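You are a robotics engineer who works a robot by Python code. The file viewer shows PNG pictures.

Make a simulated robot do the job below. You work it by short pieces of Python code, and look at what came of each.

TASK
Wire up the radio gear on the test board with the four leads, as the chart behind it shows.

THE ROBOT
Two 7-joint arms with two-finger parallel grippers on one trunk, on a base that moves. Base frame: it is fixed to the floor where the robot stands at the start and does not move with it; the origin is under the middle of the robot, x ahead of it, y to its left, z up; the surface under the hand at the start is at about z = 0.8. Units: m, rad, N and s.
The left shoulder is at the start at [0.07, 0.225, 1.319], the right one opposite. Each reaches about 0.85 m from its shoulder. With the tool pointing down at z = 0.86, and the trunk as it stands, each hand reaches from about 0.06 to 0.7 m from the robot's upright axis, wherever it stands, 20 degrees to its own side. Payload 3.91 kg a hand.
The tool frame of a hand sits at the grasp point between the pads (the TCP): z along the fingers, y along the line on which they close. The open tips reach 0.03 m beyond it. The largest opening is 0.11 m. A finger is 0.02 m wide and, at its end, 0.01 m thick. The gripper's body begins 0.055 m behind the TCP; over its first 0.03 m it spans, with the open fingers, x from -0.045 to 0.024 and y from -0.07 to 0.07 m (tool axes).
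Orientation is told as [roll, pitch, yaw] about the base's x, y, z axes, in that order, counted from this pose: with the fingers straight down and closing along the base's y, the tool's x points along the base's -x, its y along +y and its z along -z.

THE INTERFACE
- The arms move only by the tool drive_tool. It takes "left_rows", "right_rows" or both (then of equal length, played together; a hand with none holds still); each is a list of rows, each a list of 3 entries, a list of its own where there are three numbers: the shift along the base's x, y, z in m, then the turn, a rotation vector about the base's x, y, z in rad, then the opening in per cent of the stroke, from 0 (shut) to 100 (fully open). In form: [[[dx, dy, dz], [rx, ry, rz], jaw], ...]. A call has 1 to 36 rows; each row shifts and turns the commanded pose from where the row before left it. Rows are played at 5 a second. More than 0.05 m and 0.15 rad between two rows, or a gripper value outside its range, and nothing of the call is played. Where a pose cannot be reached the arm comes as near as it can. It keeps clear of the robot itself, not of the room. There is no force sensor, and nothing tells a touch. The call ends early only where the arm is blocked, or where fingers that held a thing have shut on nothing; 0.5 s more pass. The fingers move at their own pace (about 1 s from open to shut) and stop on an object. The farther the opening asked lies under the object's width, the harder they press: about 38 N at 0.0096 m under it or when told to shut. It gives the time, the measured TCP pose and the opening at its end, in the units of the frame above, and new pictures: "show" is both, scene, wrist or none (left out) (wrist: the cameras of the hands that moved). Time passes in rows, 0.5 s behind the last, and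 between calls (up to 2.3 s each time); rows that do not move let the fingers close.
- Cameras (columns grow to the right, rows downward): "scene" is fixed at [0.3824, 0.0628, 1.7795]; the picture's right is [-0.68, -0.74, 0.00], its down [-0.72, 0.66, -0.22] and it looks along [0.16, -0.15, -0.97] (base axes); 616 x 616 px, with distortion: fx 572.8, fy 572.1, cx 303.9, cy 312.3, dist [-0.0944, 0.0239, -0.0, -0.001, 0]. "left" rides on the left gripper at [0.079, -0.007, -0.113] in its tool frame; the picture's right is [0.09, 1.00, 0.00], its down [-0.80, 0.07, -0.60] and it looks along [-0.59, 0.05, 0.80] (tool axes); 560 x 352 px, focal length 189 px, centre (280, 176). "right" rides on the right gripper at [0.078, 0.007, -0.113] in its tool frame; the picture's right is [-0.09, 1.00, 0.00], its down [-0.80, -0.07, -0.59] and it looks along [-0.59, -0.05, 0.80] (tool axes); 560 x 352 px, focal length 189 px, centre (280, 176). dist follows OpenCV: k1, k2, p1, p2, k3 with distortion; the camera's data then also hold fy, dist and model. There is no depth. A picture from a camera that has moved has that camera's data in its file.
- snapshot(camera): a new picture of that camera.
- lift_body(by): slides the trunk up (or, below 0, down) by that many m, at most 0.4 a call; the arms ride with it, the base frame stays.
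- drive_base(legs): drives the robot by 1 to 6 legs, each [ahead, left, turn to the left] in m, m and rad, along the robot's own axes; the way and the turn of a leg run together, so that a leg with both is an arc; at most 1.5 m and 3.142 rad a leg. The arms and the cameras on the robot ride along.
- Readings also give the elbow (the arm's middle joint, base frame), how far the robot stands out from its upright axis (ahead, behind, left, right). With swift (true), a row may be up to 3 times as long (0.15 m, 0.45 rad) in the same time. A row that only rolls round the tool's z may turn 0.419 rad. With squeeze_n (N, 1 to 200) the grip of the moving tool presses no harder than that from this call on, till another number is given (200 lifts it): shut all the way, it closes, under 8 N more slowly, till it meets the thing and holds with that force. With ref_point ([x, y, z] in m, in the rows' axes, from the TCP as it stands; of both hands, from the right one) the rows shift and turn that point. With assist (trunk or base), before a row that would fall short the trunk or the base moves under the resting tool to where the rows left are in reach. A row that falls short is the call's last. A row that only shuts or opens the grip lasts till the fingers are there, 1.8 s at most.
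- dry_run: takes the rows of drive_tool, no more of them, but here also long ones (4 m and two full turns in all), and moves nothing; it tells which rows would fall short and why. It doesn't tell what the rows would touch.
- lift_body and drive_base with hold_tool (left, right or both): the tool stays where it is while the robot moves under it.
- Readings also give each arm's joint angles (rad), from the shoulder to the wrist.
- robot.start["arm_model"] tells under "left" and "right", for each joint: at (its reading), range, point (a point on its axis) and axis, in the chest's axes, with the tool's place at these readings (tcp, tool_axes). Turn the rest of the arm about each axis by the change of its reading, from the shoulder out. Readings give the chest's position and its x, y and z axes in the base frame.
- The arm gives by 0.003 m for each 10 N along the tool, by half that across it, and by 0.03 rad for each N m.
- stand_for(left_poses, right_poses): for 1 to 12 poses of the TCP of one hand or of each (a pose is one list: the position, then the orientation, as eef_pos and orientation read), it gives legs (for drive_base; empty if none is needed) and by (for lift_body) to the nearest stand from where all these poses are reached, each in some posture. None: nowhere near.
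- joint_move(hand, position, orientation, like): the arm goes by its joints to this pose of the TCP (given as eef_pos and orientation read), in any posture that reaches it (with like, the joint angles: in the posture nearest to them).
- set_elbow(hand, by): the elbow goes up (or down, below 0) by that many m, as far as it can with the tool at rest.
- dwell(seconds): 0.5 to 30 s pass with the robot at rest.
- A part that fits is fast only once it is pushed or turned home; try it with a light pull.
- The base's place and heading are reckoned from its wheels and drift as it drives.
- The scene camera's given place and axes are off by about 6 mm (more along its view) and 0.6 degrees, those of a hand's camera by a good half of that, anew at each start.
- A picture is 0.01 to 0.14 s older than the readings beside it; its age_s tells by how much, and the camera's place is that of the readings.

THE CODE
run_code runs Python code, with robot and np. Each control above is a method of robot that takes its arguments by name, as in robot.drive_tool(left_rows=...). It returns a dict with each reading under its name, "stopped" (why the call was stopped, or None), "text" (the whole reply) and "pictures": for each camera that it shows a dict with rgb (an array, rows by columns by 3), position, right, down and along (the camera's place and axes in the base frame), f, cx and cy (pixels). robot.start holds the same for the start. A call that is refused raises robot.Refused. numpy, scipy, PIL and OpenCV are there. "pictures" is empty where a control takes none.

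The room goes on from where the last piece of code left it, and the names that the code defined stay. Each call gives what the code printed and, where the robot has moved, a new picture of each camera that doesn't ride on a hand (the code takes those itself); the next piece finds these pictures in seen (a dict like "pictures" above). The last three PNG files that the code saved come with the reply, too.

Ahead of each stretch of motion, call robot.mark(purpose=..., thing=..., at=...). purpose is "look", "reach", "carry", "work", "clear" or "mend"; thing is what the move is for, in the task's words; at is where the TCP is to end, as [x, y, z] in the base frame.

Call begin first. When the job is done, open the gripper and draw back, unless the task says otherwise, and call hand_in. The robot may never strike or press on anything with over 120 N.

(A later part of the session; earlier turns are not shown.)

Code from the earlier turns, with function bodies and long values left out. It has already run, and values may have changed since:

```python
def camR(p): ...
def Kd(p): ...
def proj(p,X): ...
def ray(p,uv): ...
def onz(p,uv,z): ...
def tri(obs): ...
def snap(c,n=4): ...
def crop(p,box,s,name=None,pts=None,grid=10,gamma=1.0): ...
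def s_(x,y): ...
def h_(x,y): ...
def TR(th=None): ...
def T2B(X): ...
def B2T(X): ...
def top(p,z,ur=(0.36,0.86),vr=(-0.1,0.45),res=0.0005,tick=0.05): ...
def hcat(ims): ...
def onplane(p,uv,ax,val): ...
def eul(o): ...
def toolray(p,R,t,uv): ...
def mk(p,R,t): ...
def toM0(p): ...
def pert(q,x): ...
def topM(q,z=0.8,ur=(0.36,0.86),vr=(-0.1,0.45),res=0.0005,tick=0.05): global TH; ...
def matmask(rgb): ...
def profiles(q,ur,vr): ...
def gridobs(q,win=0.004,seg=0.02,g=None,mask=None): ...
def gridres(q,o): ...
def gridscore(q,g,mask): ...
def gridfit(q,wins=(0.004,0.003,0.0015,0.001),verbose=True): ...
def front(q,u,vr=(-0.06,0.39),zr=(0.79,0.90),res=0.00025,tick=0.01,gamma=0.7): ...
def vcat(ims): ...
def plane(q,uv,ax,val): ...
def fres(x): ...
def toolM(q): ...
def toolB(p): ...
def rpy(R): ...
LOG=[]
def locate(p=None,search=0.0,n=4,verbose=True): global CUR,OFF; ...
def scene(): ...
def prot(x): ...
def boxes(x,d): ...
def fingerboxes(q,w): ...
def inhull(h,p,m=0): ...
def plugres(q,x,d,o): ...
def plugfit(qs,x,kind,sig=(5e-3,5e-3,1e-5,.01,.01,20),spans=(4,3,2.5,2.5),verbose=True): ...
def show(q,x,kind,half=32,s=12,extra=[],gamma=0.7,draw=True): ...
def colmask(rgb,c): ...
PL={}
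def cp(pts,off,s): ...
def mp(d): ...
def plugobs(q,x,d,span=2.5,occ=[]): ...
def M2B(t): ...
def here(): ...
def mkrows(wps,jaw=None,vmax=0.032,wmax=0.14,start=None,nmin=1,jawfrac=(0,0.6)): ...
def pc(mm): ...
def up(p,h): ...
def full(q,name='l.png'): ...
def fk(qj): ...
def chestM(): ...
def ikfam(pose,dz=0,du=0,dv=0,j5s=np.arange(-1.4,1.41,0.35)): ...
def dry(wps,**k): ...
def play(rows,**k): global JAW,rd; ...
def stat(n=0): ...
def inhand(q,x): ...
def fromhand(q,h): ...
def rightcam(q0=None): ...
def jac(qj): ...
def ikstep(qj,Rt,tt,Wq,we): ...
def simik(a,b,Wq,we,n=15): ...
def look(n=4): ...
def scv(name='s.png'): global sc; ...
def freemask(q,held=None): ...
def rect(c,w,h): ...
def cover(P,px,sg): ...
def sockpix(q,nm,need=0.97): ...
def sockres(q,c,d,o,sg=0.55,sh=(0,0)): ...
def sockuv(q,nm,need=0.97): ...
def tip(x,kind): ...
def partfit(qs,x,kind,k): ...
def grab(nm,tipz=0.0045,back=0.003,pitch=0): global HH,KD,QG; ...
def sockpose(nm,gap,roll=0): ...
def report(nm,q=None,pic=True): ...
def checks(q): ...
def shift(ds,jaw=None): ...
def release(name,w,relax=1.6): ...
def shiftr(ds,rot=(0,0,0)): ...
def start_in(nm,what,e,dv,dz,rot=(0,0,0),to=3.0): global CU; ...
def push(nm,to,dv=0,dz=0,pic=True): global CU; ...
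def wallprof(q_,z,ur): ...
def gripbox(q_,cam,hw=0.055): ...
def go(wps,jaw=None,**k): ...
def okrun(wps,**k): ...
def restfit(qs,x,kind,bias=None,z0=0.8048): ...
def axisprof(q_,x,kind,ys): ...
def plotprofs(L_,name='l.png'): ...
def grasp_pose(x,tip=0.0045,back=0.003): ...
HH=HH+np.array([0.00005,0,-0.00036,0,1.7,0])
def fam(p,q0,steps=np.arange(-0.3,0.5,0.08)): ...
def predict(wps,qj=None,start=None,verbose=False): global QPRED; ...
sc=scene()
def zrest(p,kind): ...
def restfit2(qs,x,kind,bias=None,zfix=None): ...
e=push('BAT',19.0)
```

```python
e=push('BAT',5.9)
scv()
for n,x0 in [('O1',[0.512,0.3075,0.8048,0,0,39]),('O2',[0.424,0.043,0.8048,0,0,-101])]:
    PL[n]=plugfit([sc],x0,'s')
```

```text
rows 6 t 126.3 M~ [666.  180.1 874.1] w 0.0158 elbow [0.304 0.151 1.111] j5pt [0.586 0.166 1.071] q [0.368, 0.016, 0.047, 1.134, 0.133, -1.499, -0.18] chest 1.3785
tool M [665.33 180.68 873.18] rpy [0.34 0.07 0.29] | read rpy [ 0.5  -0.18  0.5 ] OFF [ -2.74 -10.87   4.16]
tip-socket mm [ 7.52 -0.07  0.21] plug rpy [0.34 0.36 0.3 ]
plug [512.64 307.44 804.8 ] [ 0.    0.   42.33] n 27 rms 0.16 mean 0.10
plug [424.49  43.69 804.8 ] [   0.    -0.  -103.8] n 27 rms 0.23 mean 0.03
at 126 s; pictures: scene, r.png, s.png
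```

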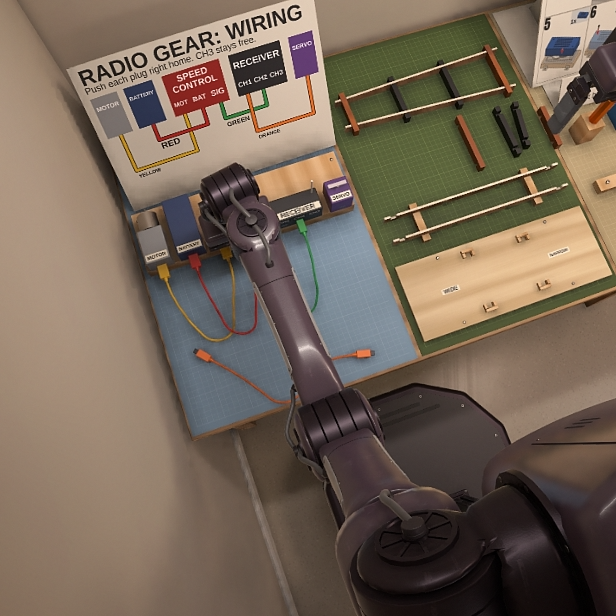

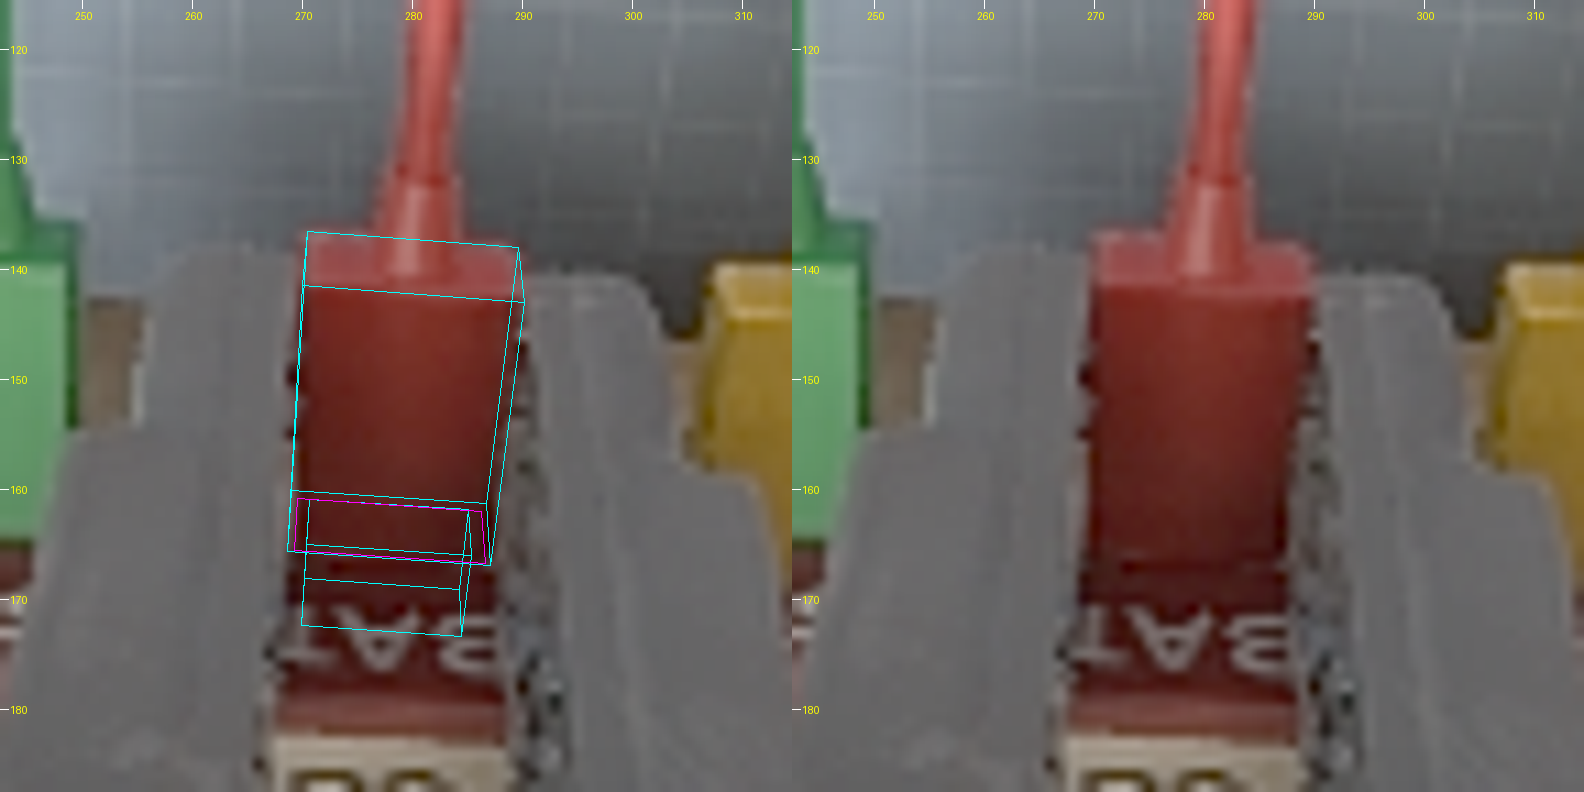

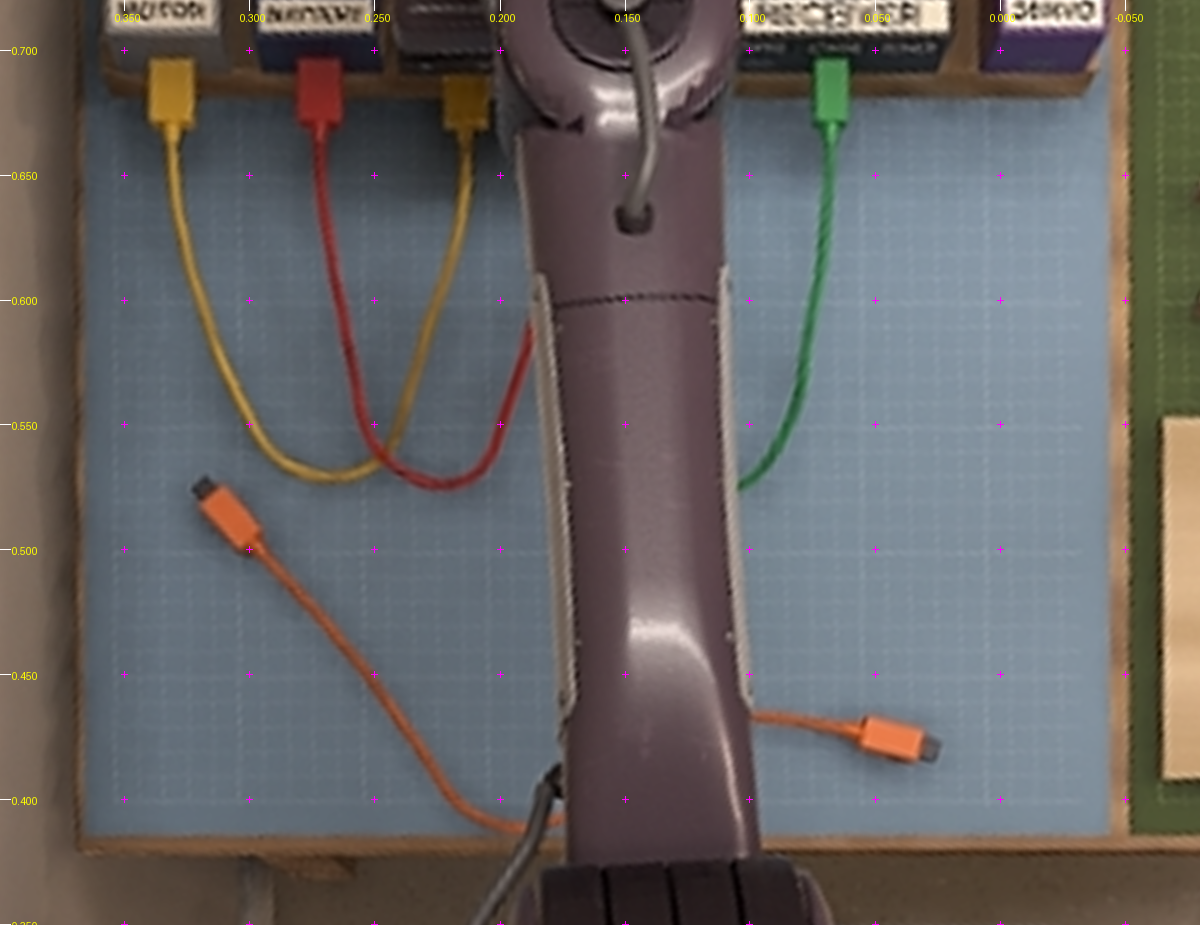

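```python
for l in LOG:
    R,t=l['tool']
    if t[1]>0.28: print((t*1e3).round(1),rpy(R).round(1),l.get('w'))
x=PL['O1'].copy();x[5]=40;x[:2]=[0.5123,0.3075];PL['O1']=x
g=grasp_pose(x);hv=up(g,0.016);print(g)
h=here()
wps=[up(h,0.017),[0.615,0.215,0.887,0,-2,13],[0.535,0.285,0.866,0,-2,35],hv]
print(predict(wps,verbose=True))
r=robot.dry_run(left_rows=mkrows(wps)[0]);print(r['text'])
print(mkrows(wps)[1].round(3))
```

```text
[515.4 303.4 846.3] [-0.1 -0.1 20.2] 0.0119
[600.  282.4 849.9] [ 0.2  0.4 72.9] 0.0258
[598.1 281.9 834.6] [ 0.3 -0.5 72. ] 0.012
[648.4 323.5 874. ] [ 1.4 -0.2 -0. ] 0.0158
[656.1 325.4 873.2] [ 1.4 -0.2 -0. ] 0.0158
[660.4 325.5 873.5] [0.9 0.6 0.2] 0.0158
[665.6 325.5 873.7] [0.8 1.3 0.4] 0.0158
[665.7 325.6 873.6] [0.8 1.4 0.4] 0.0158
[665.  325.5 873.3] [1.  0.2 0.1] 0.0158
[ 0.51    0.3056  0.8345  0.      0.     40.    ]
[[ 0.67  0.18  0.87  0.07  0.29  0.39  0.01  0.05  1.1   0.13 -1.49 -0.18  0.31  0.15  0.17]
 [ 0.66  0.18  0.89 -0.3   1.91  0.35  0.02  0.05  1.19  0.15 -1.54 -0.17  0.3   0.15  0.17]
 [ 0.63  0.2   0.89 -1.67  9.25  0.24  0.02  0.09  1.33  0.2  -1.55 -0.13  0.27  0.15  0.18]
 [ 0.6   0.23  0.89 -2.   16.65  0.16  0.02  0.14  1.43  0.24 -1.55 -0.09  0.24  0.16  0.2 ]
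 [ 0.58  0.25  0.88 -2.   24.2   0.09  0.02  0.19  1.49  0.29 -1.55 -0.06  0.22  0.16  0.21]
 [ 0.55  0.27  0.87 -2.   31.29  0.03  0.01  0.26  1.53  0.32 -1.53 -0.04  0.21  0.15  0.23]
 [ 0.52  0.29  0.86 -1.52 37.17 -0.01 -0.01  0.34  1.55  0.34 -1.51 -0.04  0.19  0.15  0.24]
 [ 0.51  0.31  0.85  0.   40.   -0.01 -0.03  0.4   1.53  0.34 -1.51 -0.04  0.19  0.15  0.26]]
pred [-0.01 -0.03  0.4   1.53  0.34 -1.51 -0.04] j2 min -0.026 elbow vmax 0.156 j5pt vmax 0.255 |j5| max 0.34 j6 min -1.55 max dq 0.05
True
every row is in reach
[[ 0.665  0.181  0.873  0.343  0.071  0.29 ]
 [ 0.665  0.181  0.883  0.342  0.068  0.301]
 [ 0.649  0.191  0.889  0.198 -0.804  4.325]
 [ 0.623  0.209  0.888  0.026 -1.844 10.96 ]
 [ 0.598  0.229  0.885  0.    -2.    17.689]
 [ 0.574  0.25   0.879  0.    -2.    24.499]
 [ 0.552  0.27   0.872  0.    -2.    30.912]
 [ 0.529  0.29   0.863  0.    -1.727 36.379]
 [ 0.515  0.302  0.854  0.    -0.533 39.072]
 [ 0.51   0.306  0.851  0.     0.    40.   ]]
at 126 s; pictures: scene
```

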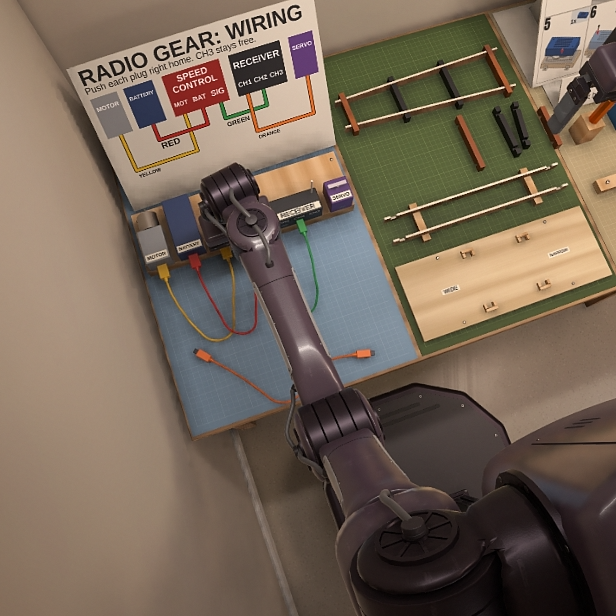

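```python
wps=[up(h,0.012),h+[-0.012,0.002,0.018,0,0,1],[0.615,0.215,0.888,0,-2,13],[0.535,0.285,0.866,0,-2,35],hv]
okrun(wps,vmax=0.028)
h=release('red plug in BAT',20.5,relax=1.9)
robot.mark(purpose='reach',thing='orange lead, plug for CH1',at=M2B(g))
go(wps,vmax=0.028)
q=look(8);full(q)
x=plugfit([q],PL['O1'],'s')
hcat([show(q,x,'s',half=30,s=13),show(q,x,'s',half=30,s=13,draw=False)]).save('r.png')
```

```text
pred [-0.01 -0.03  0.4   1.53  0.34 -1.51 -0.04] j2 min -0.026 elbow vmax 0.156 j5pt vmax 0.255 |j5| max 0.34 j6 min -1.56 max dq 0.07
rows 2 t 127.5 M~ [666.9 180.8 873.2] w 0.0207 elbow [0.305 0.152 1.111] j5pt [0.588 0.167 1.071] q [0.372, 0.016, 0.047, 1.131, 0.133, -1.496, -0.18] chest 1.3786
pred [-0.01 -0.03  0.4   1.53  0.34 -1.51 -0.04] j2 min -0.027 elbow vmax 0.156 j5pt vmax 0.255 |j5| max 0.34 j6 min -1.56 max dq 0.07
rows 10 t 130.3 M~ [509.2 305.1 849.1] w 0.0207 elbow [0.188 0.145 1.082] j5pt [0.449 0.255 1.047] q [-0.023, -0.031, 0.4, 1.55, 0.333, -1.506, -0.04] chest 1.3786
tool M [510.33 304.48 849.53] rpy [-0.   -0.17 39.8 ] | read rpy [ 0.13 -0.35 39.95] OFF [ -1.53 -13.15   2.62]
plug [512.38 307.41 804.8 ] [ 0.    0.   42.23] n 61 rms 0.22 mean 0.15
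at 130 s; pictures: scene, l.png, r.png
```

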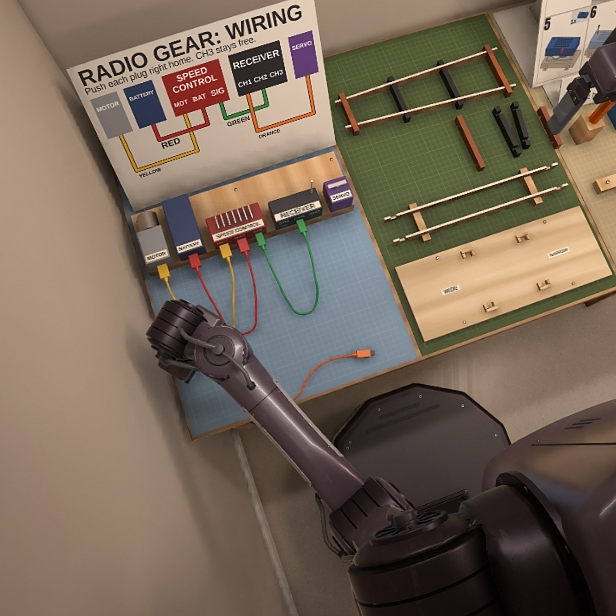

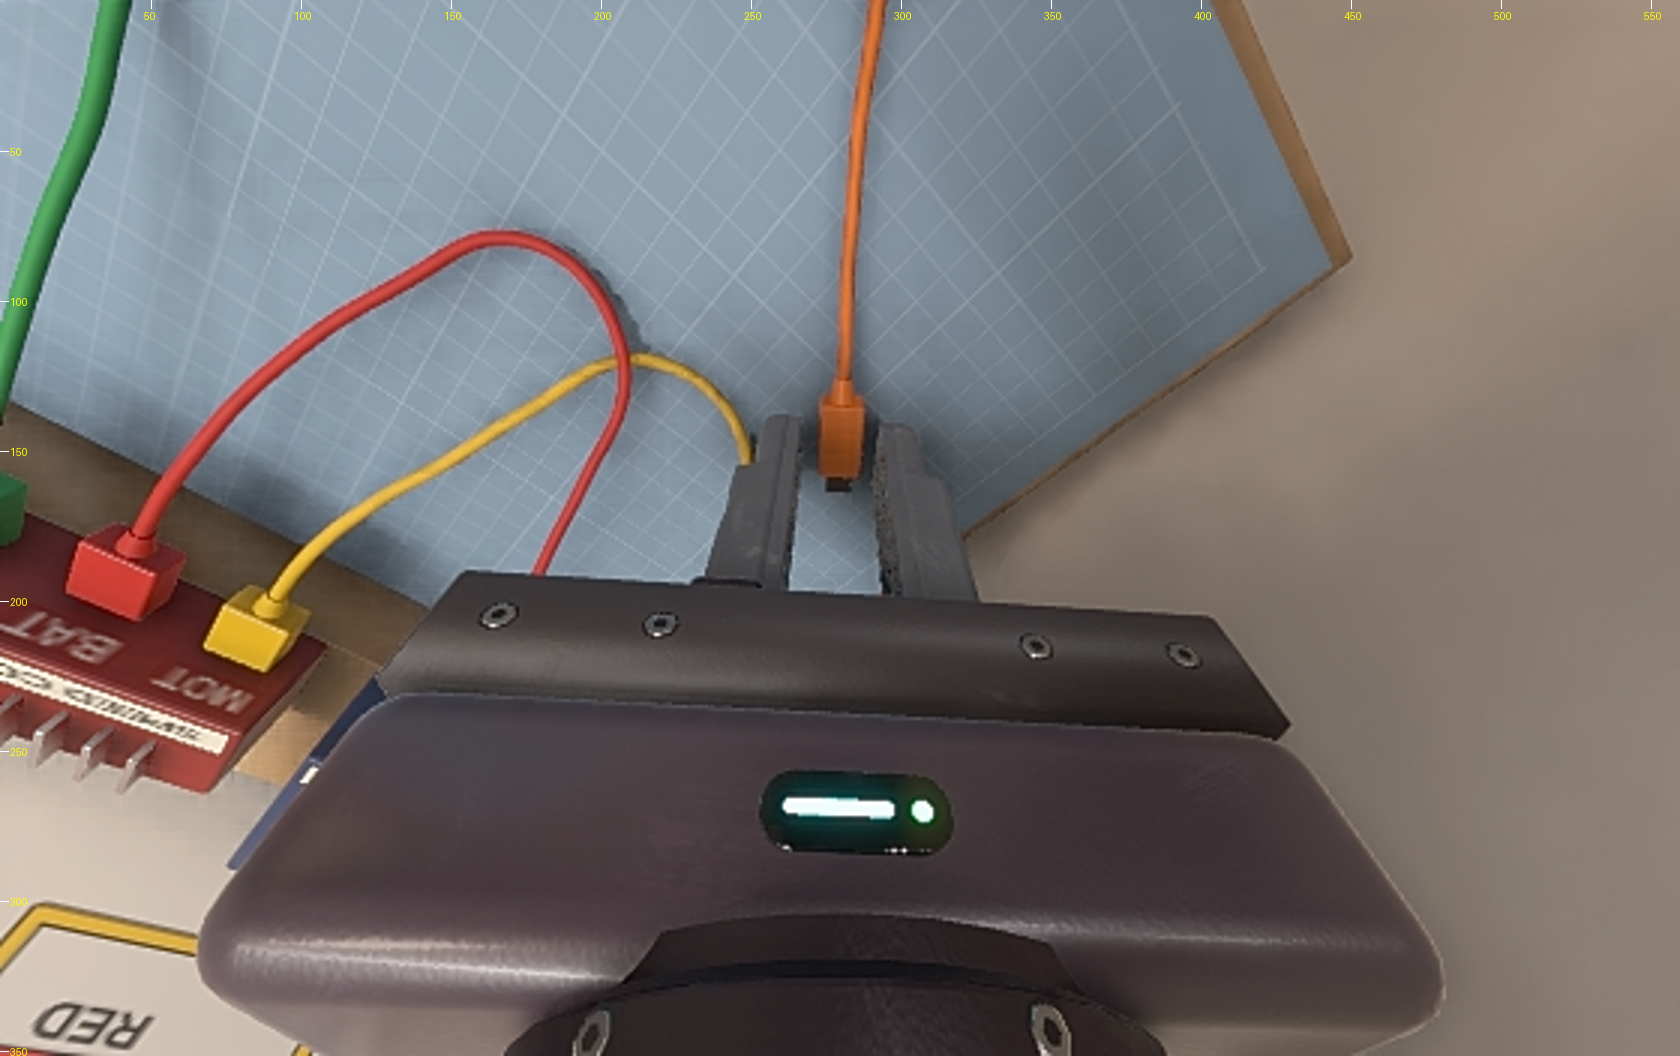

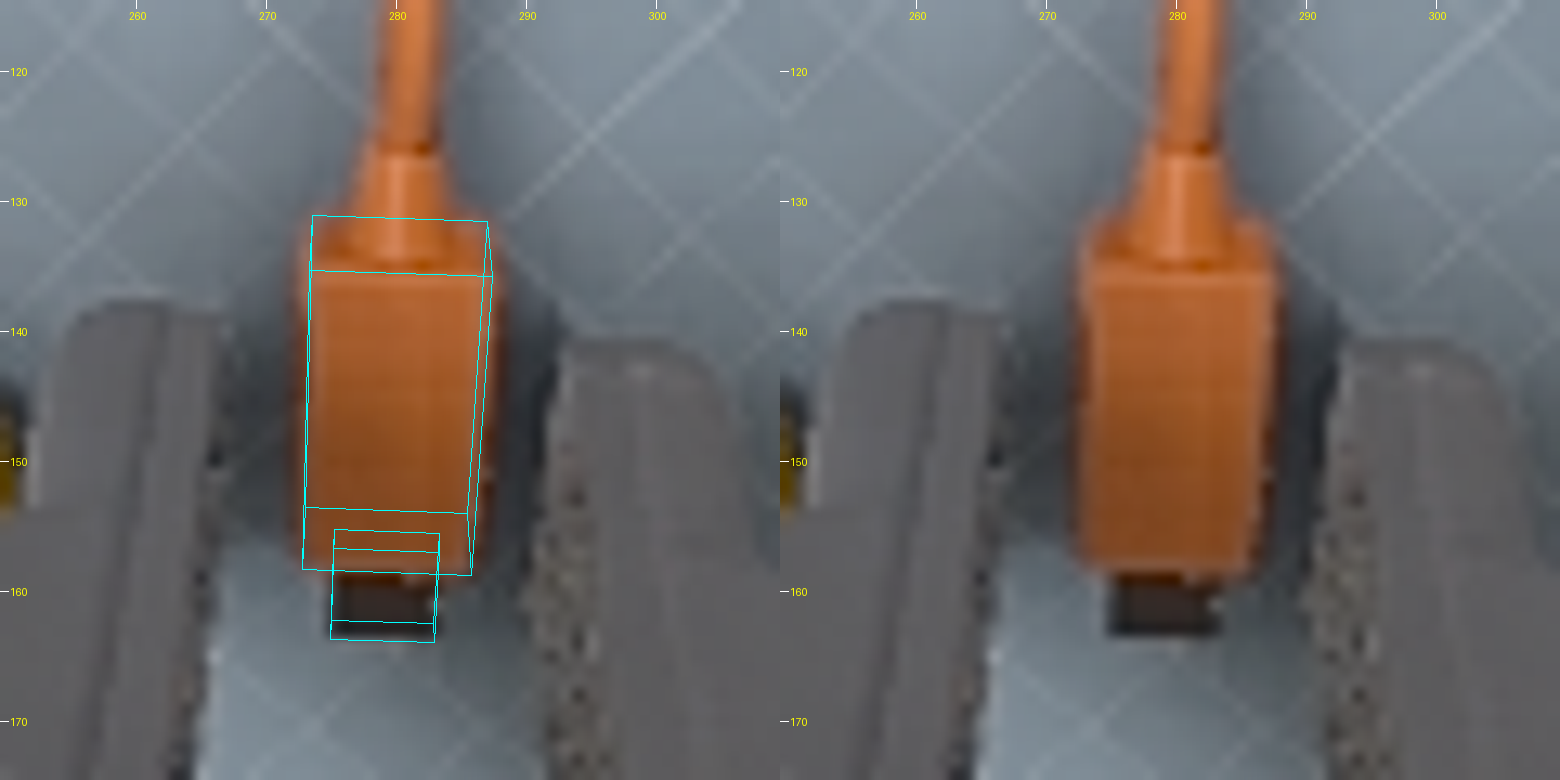

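```python
PL['O1']=x
grab('O1')
pre=sockpose('CH1',0.004);print(pre)
wps=[[0.516,0.303,0.857,0,-2,39],[0.565,0.255,0.882,0,-3,25],[0.615,0.17,0.895,0,-2,9],[0.638,0.104,0.893,0,-1,0],pre+[-0.005,0,0.003,0,0,0],pre]
print(predict(wps,verbose=True))
r=robot.dry_run(left_rows=mkrows(wps,vmax=0.027)[0]);print(r['text']);print(mkrows(wps,vmax=0.027)[1].round(4))
```

```text
rows 4 t 132.0 M~ [510.3 303.8 835.2] w 0.012 elbow [0.194 0.138 1.081] j5pt [0.452 0.253 1.034] q [-0.007, -0.047, 0.422, 1.499, 0.339, -1.461, -0.026] chest 1.3786
tool M [510.57 305.1  834.85] rpy [-0.29 -0.19 42.18] | read rpy [-0.18 -0.28 42.36] OFF [ -1.93 -12.4    2.5 ]
expected in hand [  2.79   0.64 -30.06] [0.29 0.19 0.05]
plug [512.82 307.35 804.8 ] [-0.29 -0.   42.76] n 47 rms 0.13 mean -0.02
in hand [  3.07   0.3  -30.06] [0.   0.19 0.58] tip [ 22.82   0.5  -30.12]
[ 0.6529  0.1009  0.873   0.     -0.1864 -0.5765]
[[ 0.51  0.31  0.83 -0.19 42.18  0.01 -0.04  0.42  1.48  0.34 -1.46 -0.02  0.2   0.14  0.25]
 [ 0.52  0.3   0.86 -2.06 38.61 -0.02 -0.02  0.37  1.56  0.33 -1.5  -0.04  0.19  0.15  0.25]
 [ 0.54  0.28  0.87 -2.78 31.57  0.01  0.    0.29  1.57  0.31 -1.53 -0.05  0.2   0.15  0.23]
 [ 0.56  0.26  0.88 -3.   25.39  0.04  0.01  0.22  1.55  0.28 -1.54 -0.06  0.21  0.15  0.22]
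 [ 0.58  0.23  0.89 -2.82 19.25  0.09  0.02  0.14  1.52  0.26 -1.56 -0.07  0.22  0.15  0.2 ]
 [ 0.6   0.2   0.89 -2.41 13.66  0.13  0.02  0.07  1.48  0.24 -1.57 -0.08  0.24  0.15  0.17]
 [ 0.62  0.17  0.89 -1.96  8.44  0.18  0.01  0.    1.43  0.22 -1.58 -0.08  0.25  0.15  0.15]
 [ 0.63  0.13  0.89 -1.61  3.78  0.22 -0.01 -0.07  1.39  0.21 -1.58 -0.07  0.26  0.14  0.12]
 [ 0.64  0.1   0.89 -0.76 -0.23  0.28 -0.03 -0.12  1.29  0.19 -1.56 -0.07  0.28  0.13  0.1 ]
 [ 0.65  0.1   0.87 -0.19 -0.58  0.34 -0.05 -0.11  1.17  0.18 -1.5  -0.08  0.3   0.13  0.1 ]]
pred [ 0.34 -0.05 -0.11  1.17  0.18 -1.5  -0.08] j2 min -0.049 elbow vmax 0.154 j5pt vmax 0.254 |j5| max 0.34 j6 min -1.58 max dq 0.07
True
every row is in reach
[[ 0.5106  0.3051  0.8349 -0.288  -0.1895 42.1823]
 [ 0.512   0.3047  0.8432 -0.1651 -0.9116 41.1817]
 [ 0.5198  0.3005  0.8614 -0.0004 -2.2112 37.5337]
 [ 0.5379  0.2846  0.8726  0.     -2.7318 32.2529]
 [ 0.5558  0.2659  0.879   0.     -2.9574 27.5742]
 [ 0.5721  0.2454  0.8844  0.     -2.9685 22.8253]
 [ 0.5868  0.2236  0.8892  0.     -2.7662 18.3178]
 [ 0.6     0.2007  0.8929  0.     -2.4473 14.1026]
 [ 0.6119  0.1768  0.8948  0.     -2.0952 10.0982]
 [ 0.621   0.1518  0.8949  0.     -1.8046  6.3647]
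 [ 0.6278  0.1259  0.8944  0.     -1.5307  2.942 ]
 [ 0.6394  0.1034  0.8906  0.     -0.8446 -0.1148]
 [ 0.6482  0.101   0.877   0.     -0.2449 -0.5466]
 [ 0.6529  0.1009  0.873   0.     -0.1864 -0.5765]]
at 132 s; pictures: scene, r.png
```

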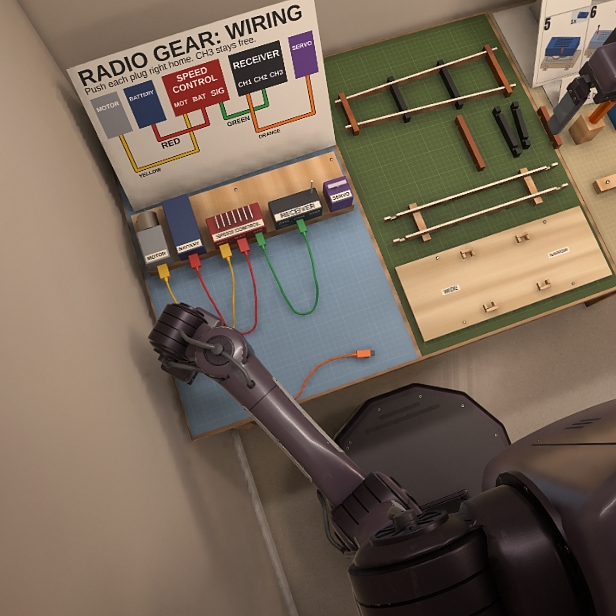

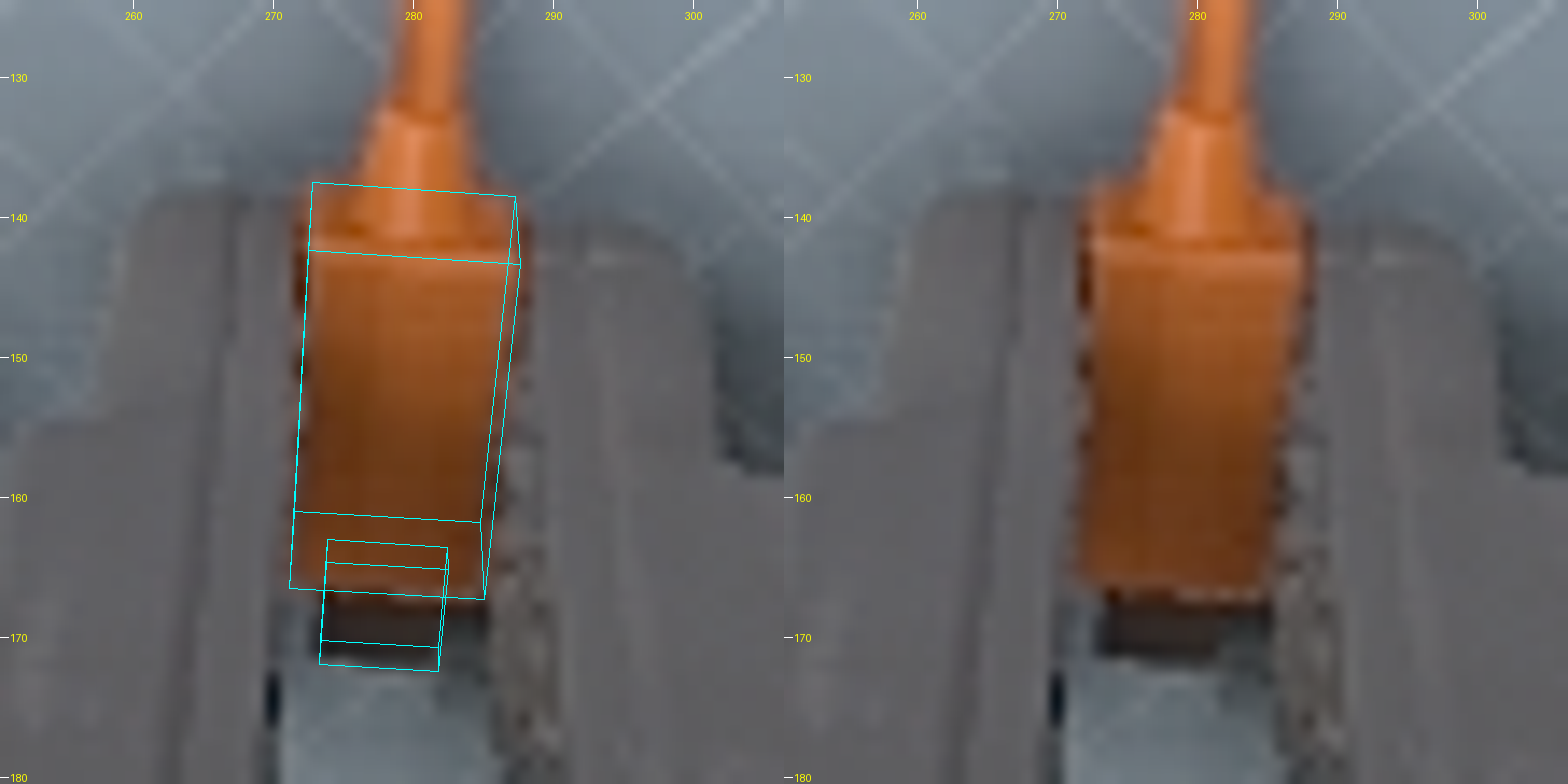

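```python
HH[1]=0.0001;HH[5]=0.1
pre=sockpose('CH1',0.004)
wps=[[0.516,0.303,0.857,0,-2,39],[0.565,0.255,0.882,0,-3,25],[0.615,0.17,0.895,0,-2,9],[0.638,0.104,0.893,0,-1,0],pre+[-0.005,0,0.003,0,0,0],pre]
okrun(wps,vmax=0.027)
REFS=(QG,HH.copy())
robot.mark(purpose='carry',thing='orange plug to CH1',at=M2B(pre))
go(wps,vmax=0.027)
q=look(8);e=report('CH1');checks(q);full(q)
```

```text
pred [ 0.34 -0.05 -0.11  1.17  0.18 -1.5  -0.07] j2 min -0.049 elbow vmax 0.154 j5pt vmax 0.254 |j5| max 0.34 j6 min -1.58 max dq 0.07
pred [ 0.34 -0.05 -0.11  1.17  0.18 -1.5  -0.07] j2 min -0.049 elbow vmax 0.154 j5pt vmax 0.254 |j5| max 0.34 j6 min -1.58 max dq 0.07
rows 13 t 135.7 M~ [653.8 100.5 872.6] w 0.012 elbow [0.292 0.13  1.103] j5pt [0.574 0.098 1.068] q [0.321, -0.045, -0.106, 1.196, 0.176, -1.511, -0.065] chest 1.378
tool M [652.98 102.01 873.06] rpy [-0.08 -0.19 -0.04] | read rpy [ 0.06 -0.36  0.15] OFF [ -1.71 -11.32   3.35]
tip-socket mm [-3.92  0.93  0.09] plug rpy [-0.08 -0.01  0.06]
   MOTOR [ 3.21 -0.47]   BATTERY [ 2.52 -0.44]   MOT [ 1.97 -0.62]   BAT [ 1.76 -0.44]   SERVO [ 0.02 -0.14]
at 136 s; pictures: scene, r.png, l.png
```

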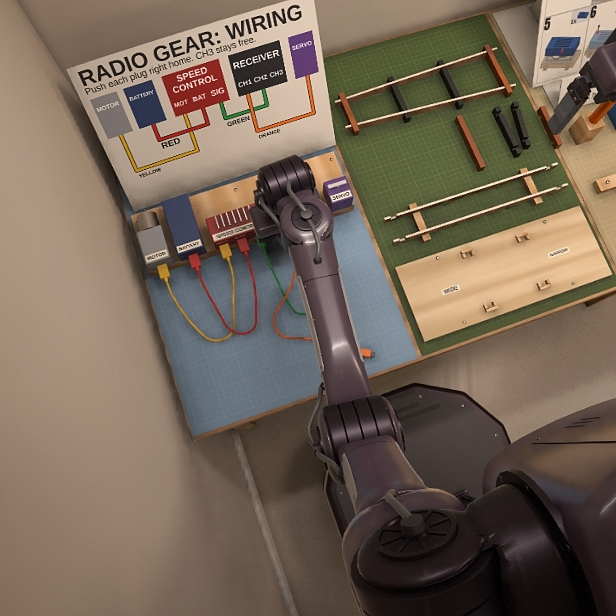

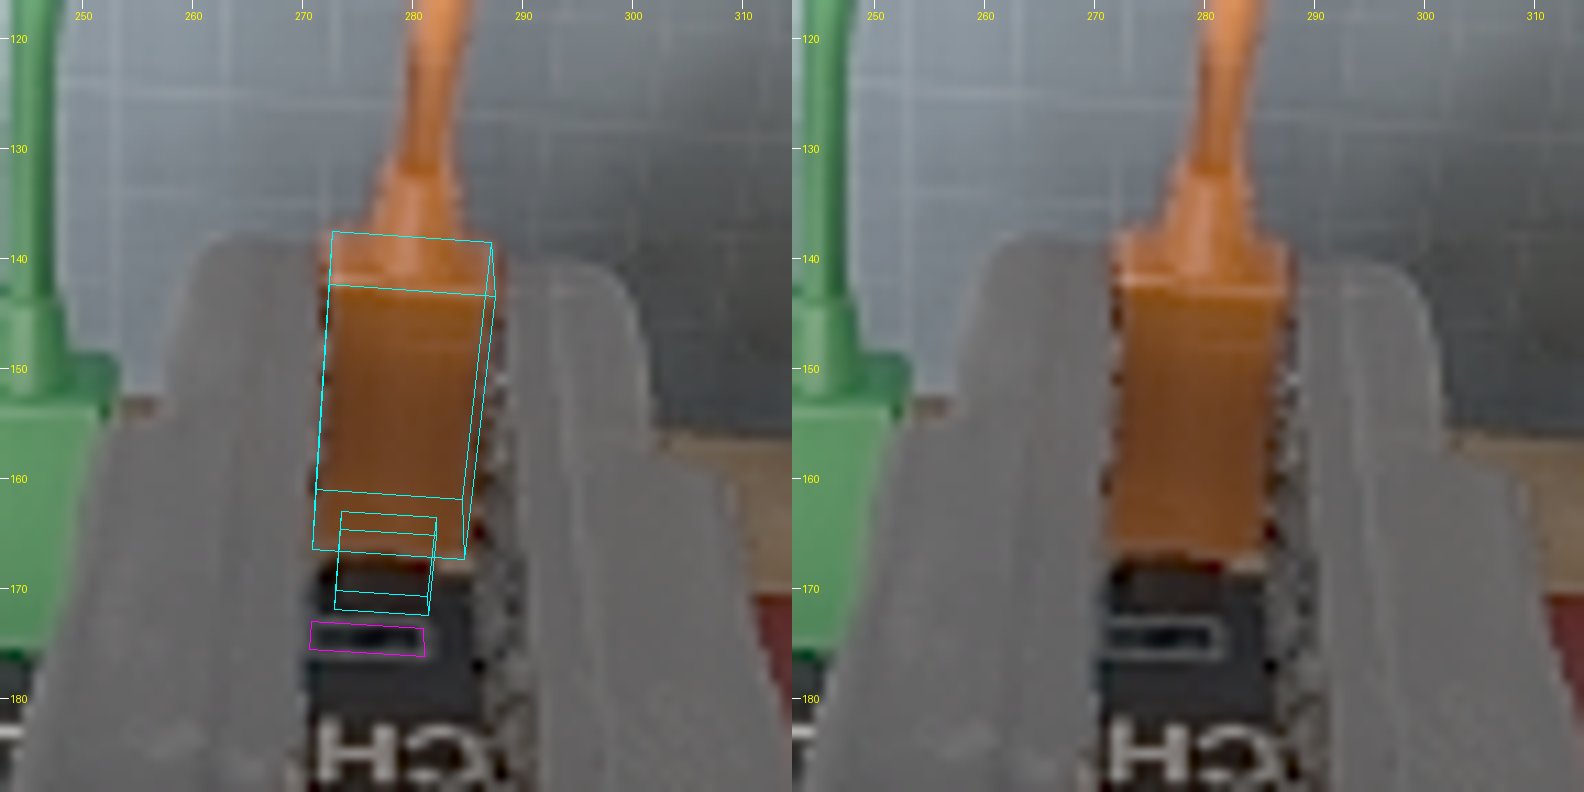

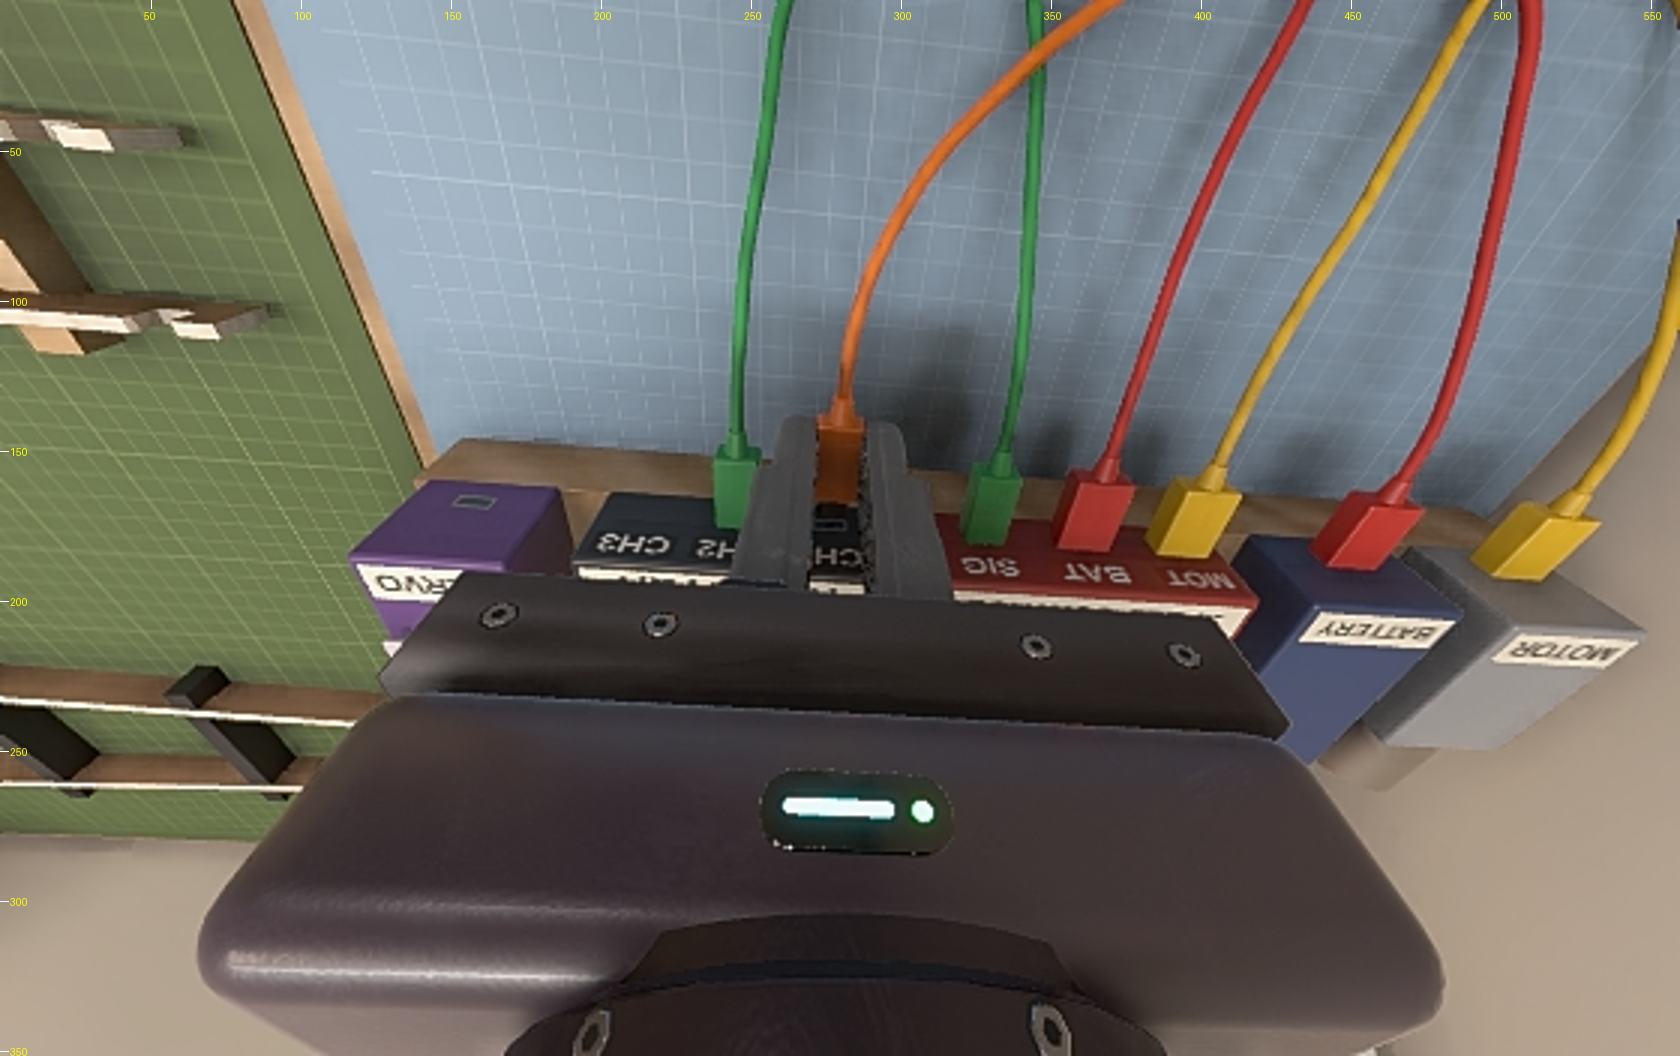

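```python
qC=q
e=start_in('CH1','orange plug into CH1',e,-0.6,0.0)
```

```text
rows 5 t 137.2 M~ [660.8 101.4 873.1] w 0.012 elbow [0.299 0.128 1.107] j5pt [0.58  0.097 1.069] q [0.347, -0.049, -0.103, 1.159, 0.175, -1.503, -0.063] chest 1.3782
tool M [658.72 101.61 872.84] rpy [-0.06 -0.13  0.01] | read rpy [ 0.08 -0.22  0.32] OFF [ -3.68 -12.11   4.04]
tip-socket mm [ 1.79  0.56 -0.15] plug rpy [-0.06  0.05  0.11]
at 137 s; pictures: scene, r.png
```

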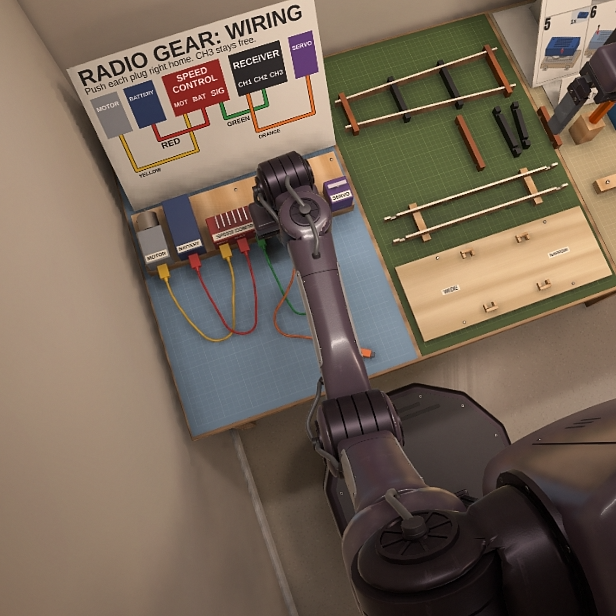

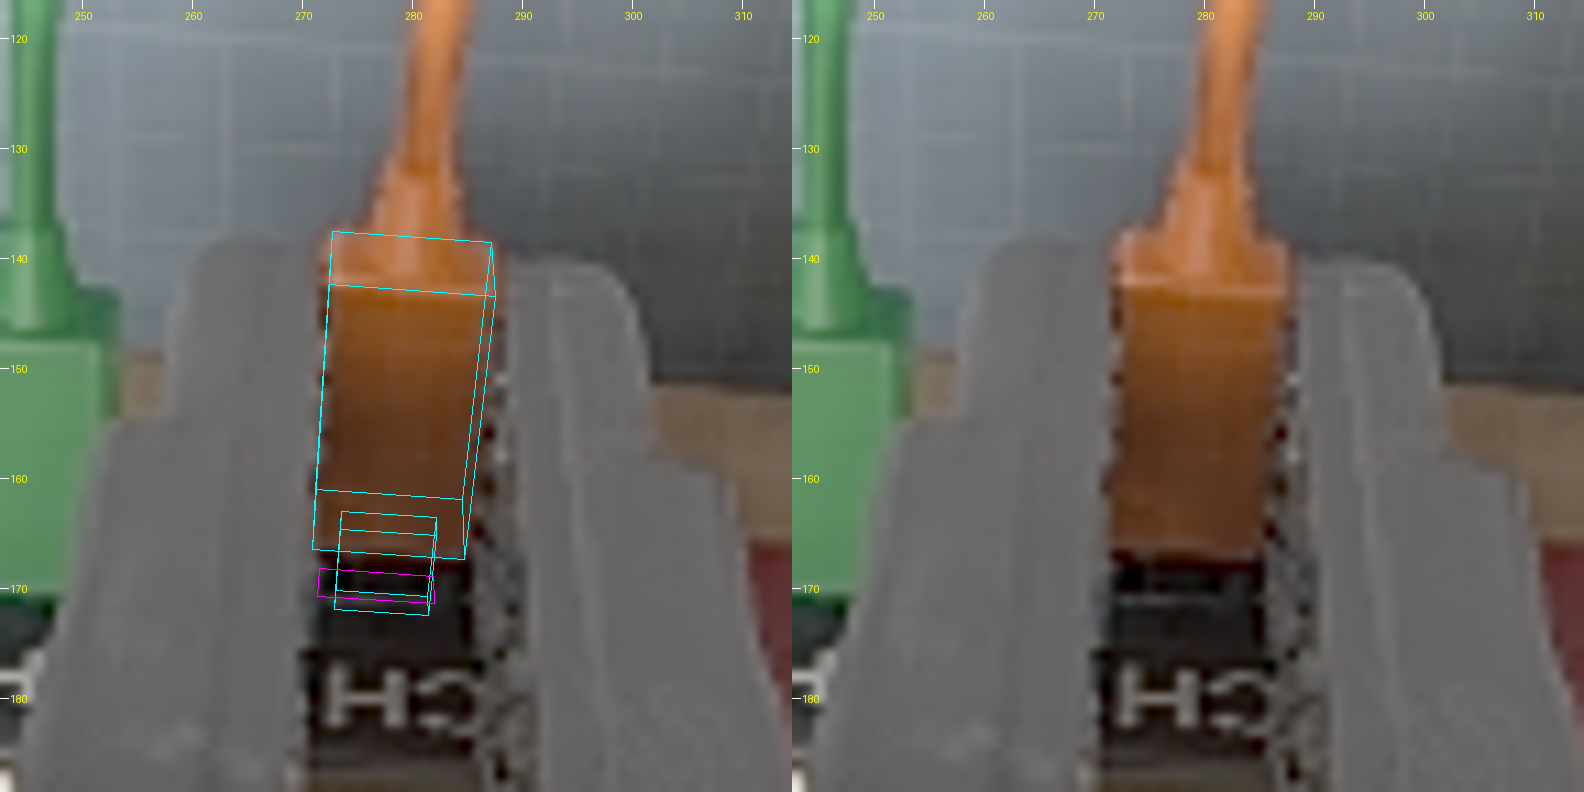

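```python
e=push('CH1',16.2,dv=-0.3)
if e[0]+0.65*(e[2]+0.0003)>0.0080: e=push('CH1',6.5)
scv()
```

```text
rows 7 t 138.8 M~ [665.   99.3 873. ] w 0.012 elbow [0.309 0.127 1.116] j5pt [0.589 0.095 1.073] q [0.398, -0.051, -0.106, 1.086, 0.173, -1.501, -0.056] chest 1.3793
tool M [665.72 100.73 873.12] rpy [0.34 0.67 0.06] | read rpy [0.41 0.72 0.3 ] OFF [ -2.79 -11.37   3.75]
tip-socket mm [ 8.36 -0.09 -0.18] plug rpy [0.34 0.85 0.16]
rows 4 t 139.9 M~ [665.3 100.1 872.4] w 0.012 elbow [0.303 0.129 1.108] j5pt [0.584 0.096 1.07 ] q [0.361, -0.047, -0.112, 1.141, 0.176, -1.494, -0.056] chest 1.3781
tool M [665.14 100.72 872.76] rpy [ 0.35 -0.45  0.02] | read rpy [ 0.59 -0.43  0.25] OFF [ -3.8  -11.65   2.98]
tip-socket mm [ 8.37 -0.11 -0.1 ] plug rpy [ 0.35 -0.27  0.12]
at 140 s; pictures: scene, r.png, s.png
```

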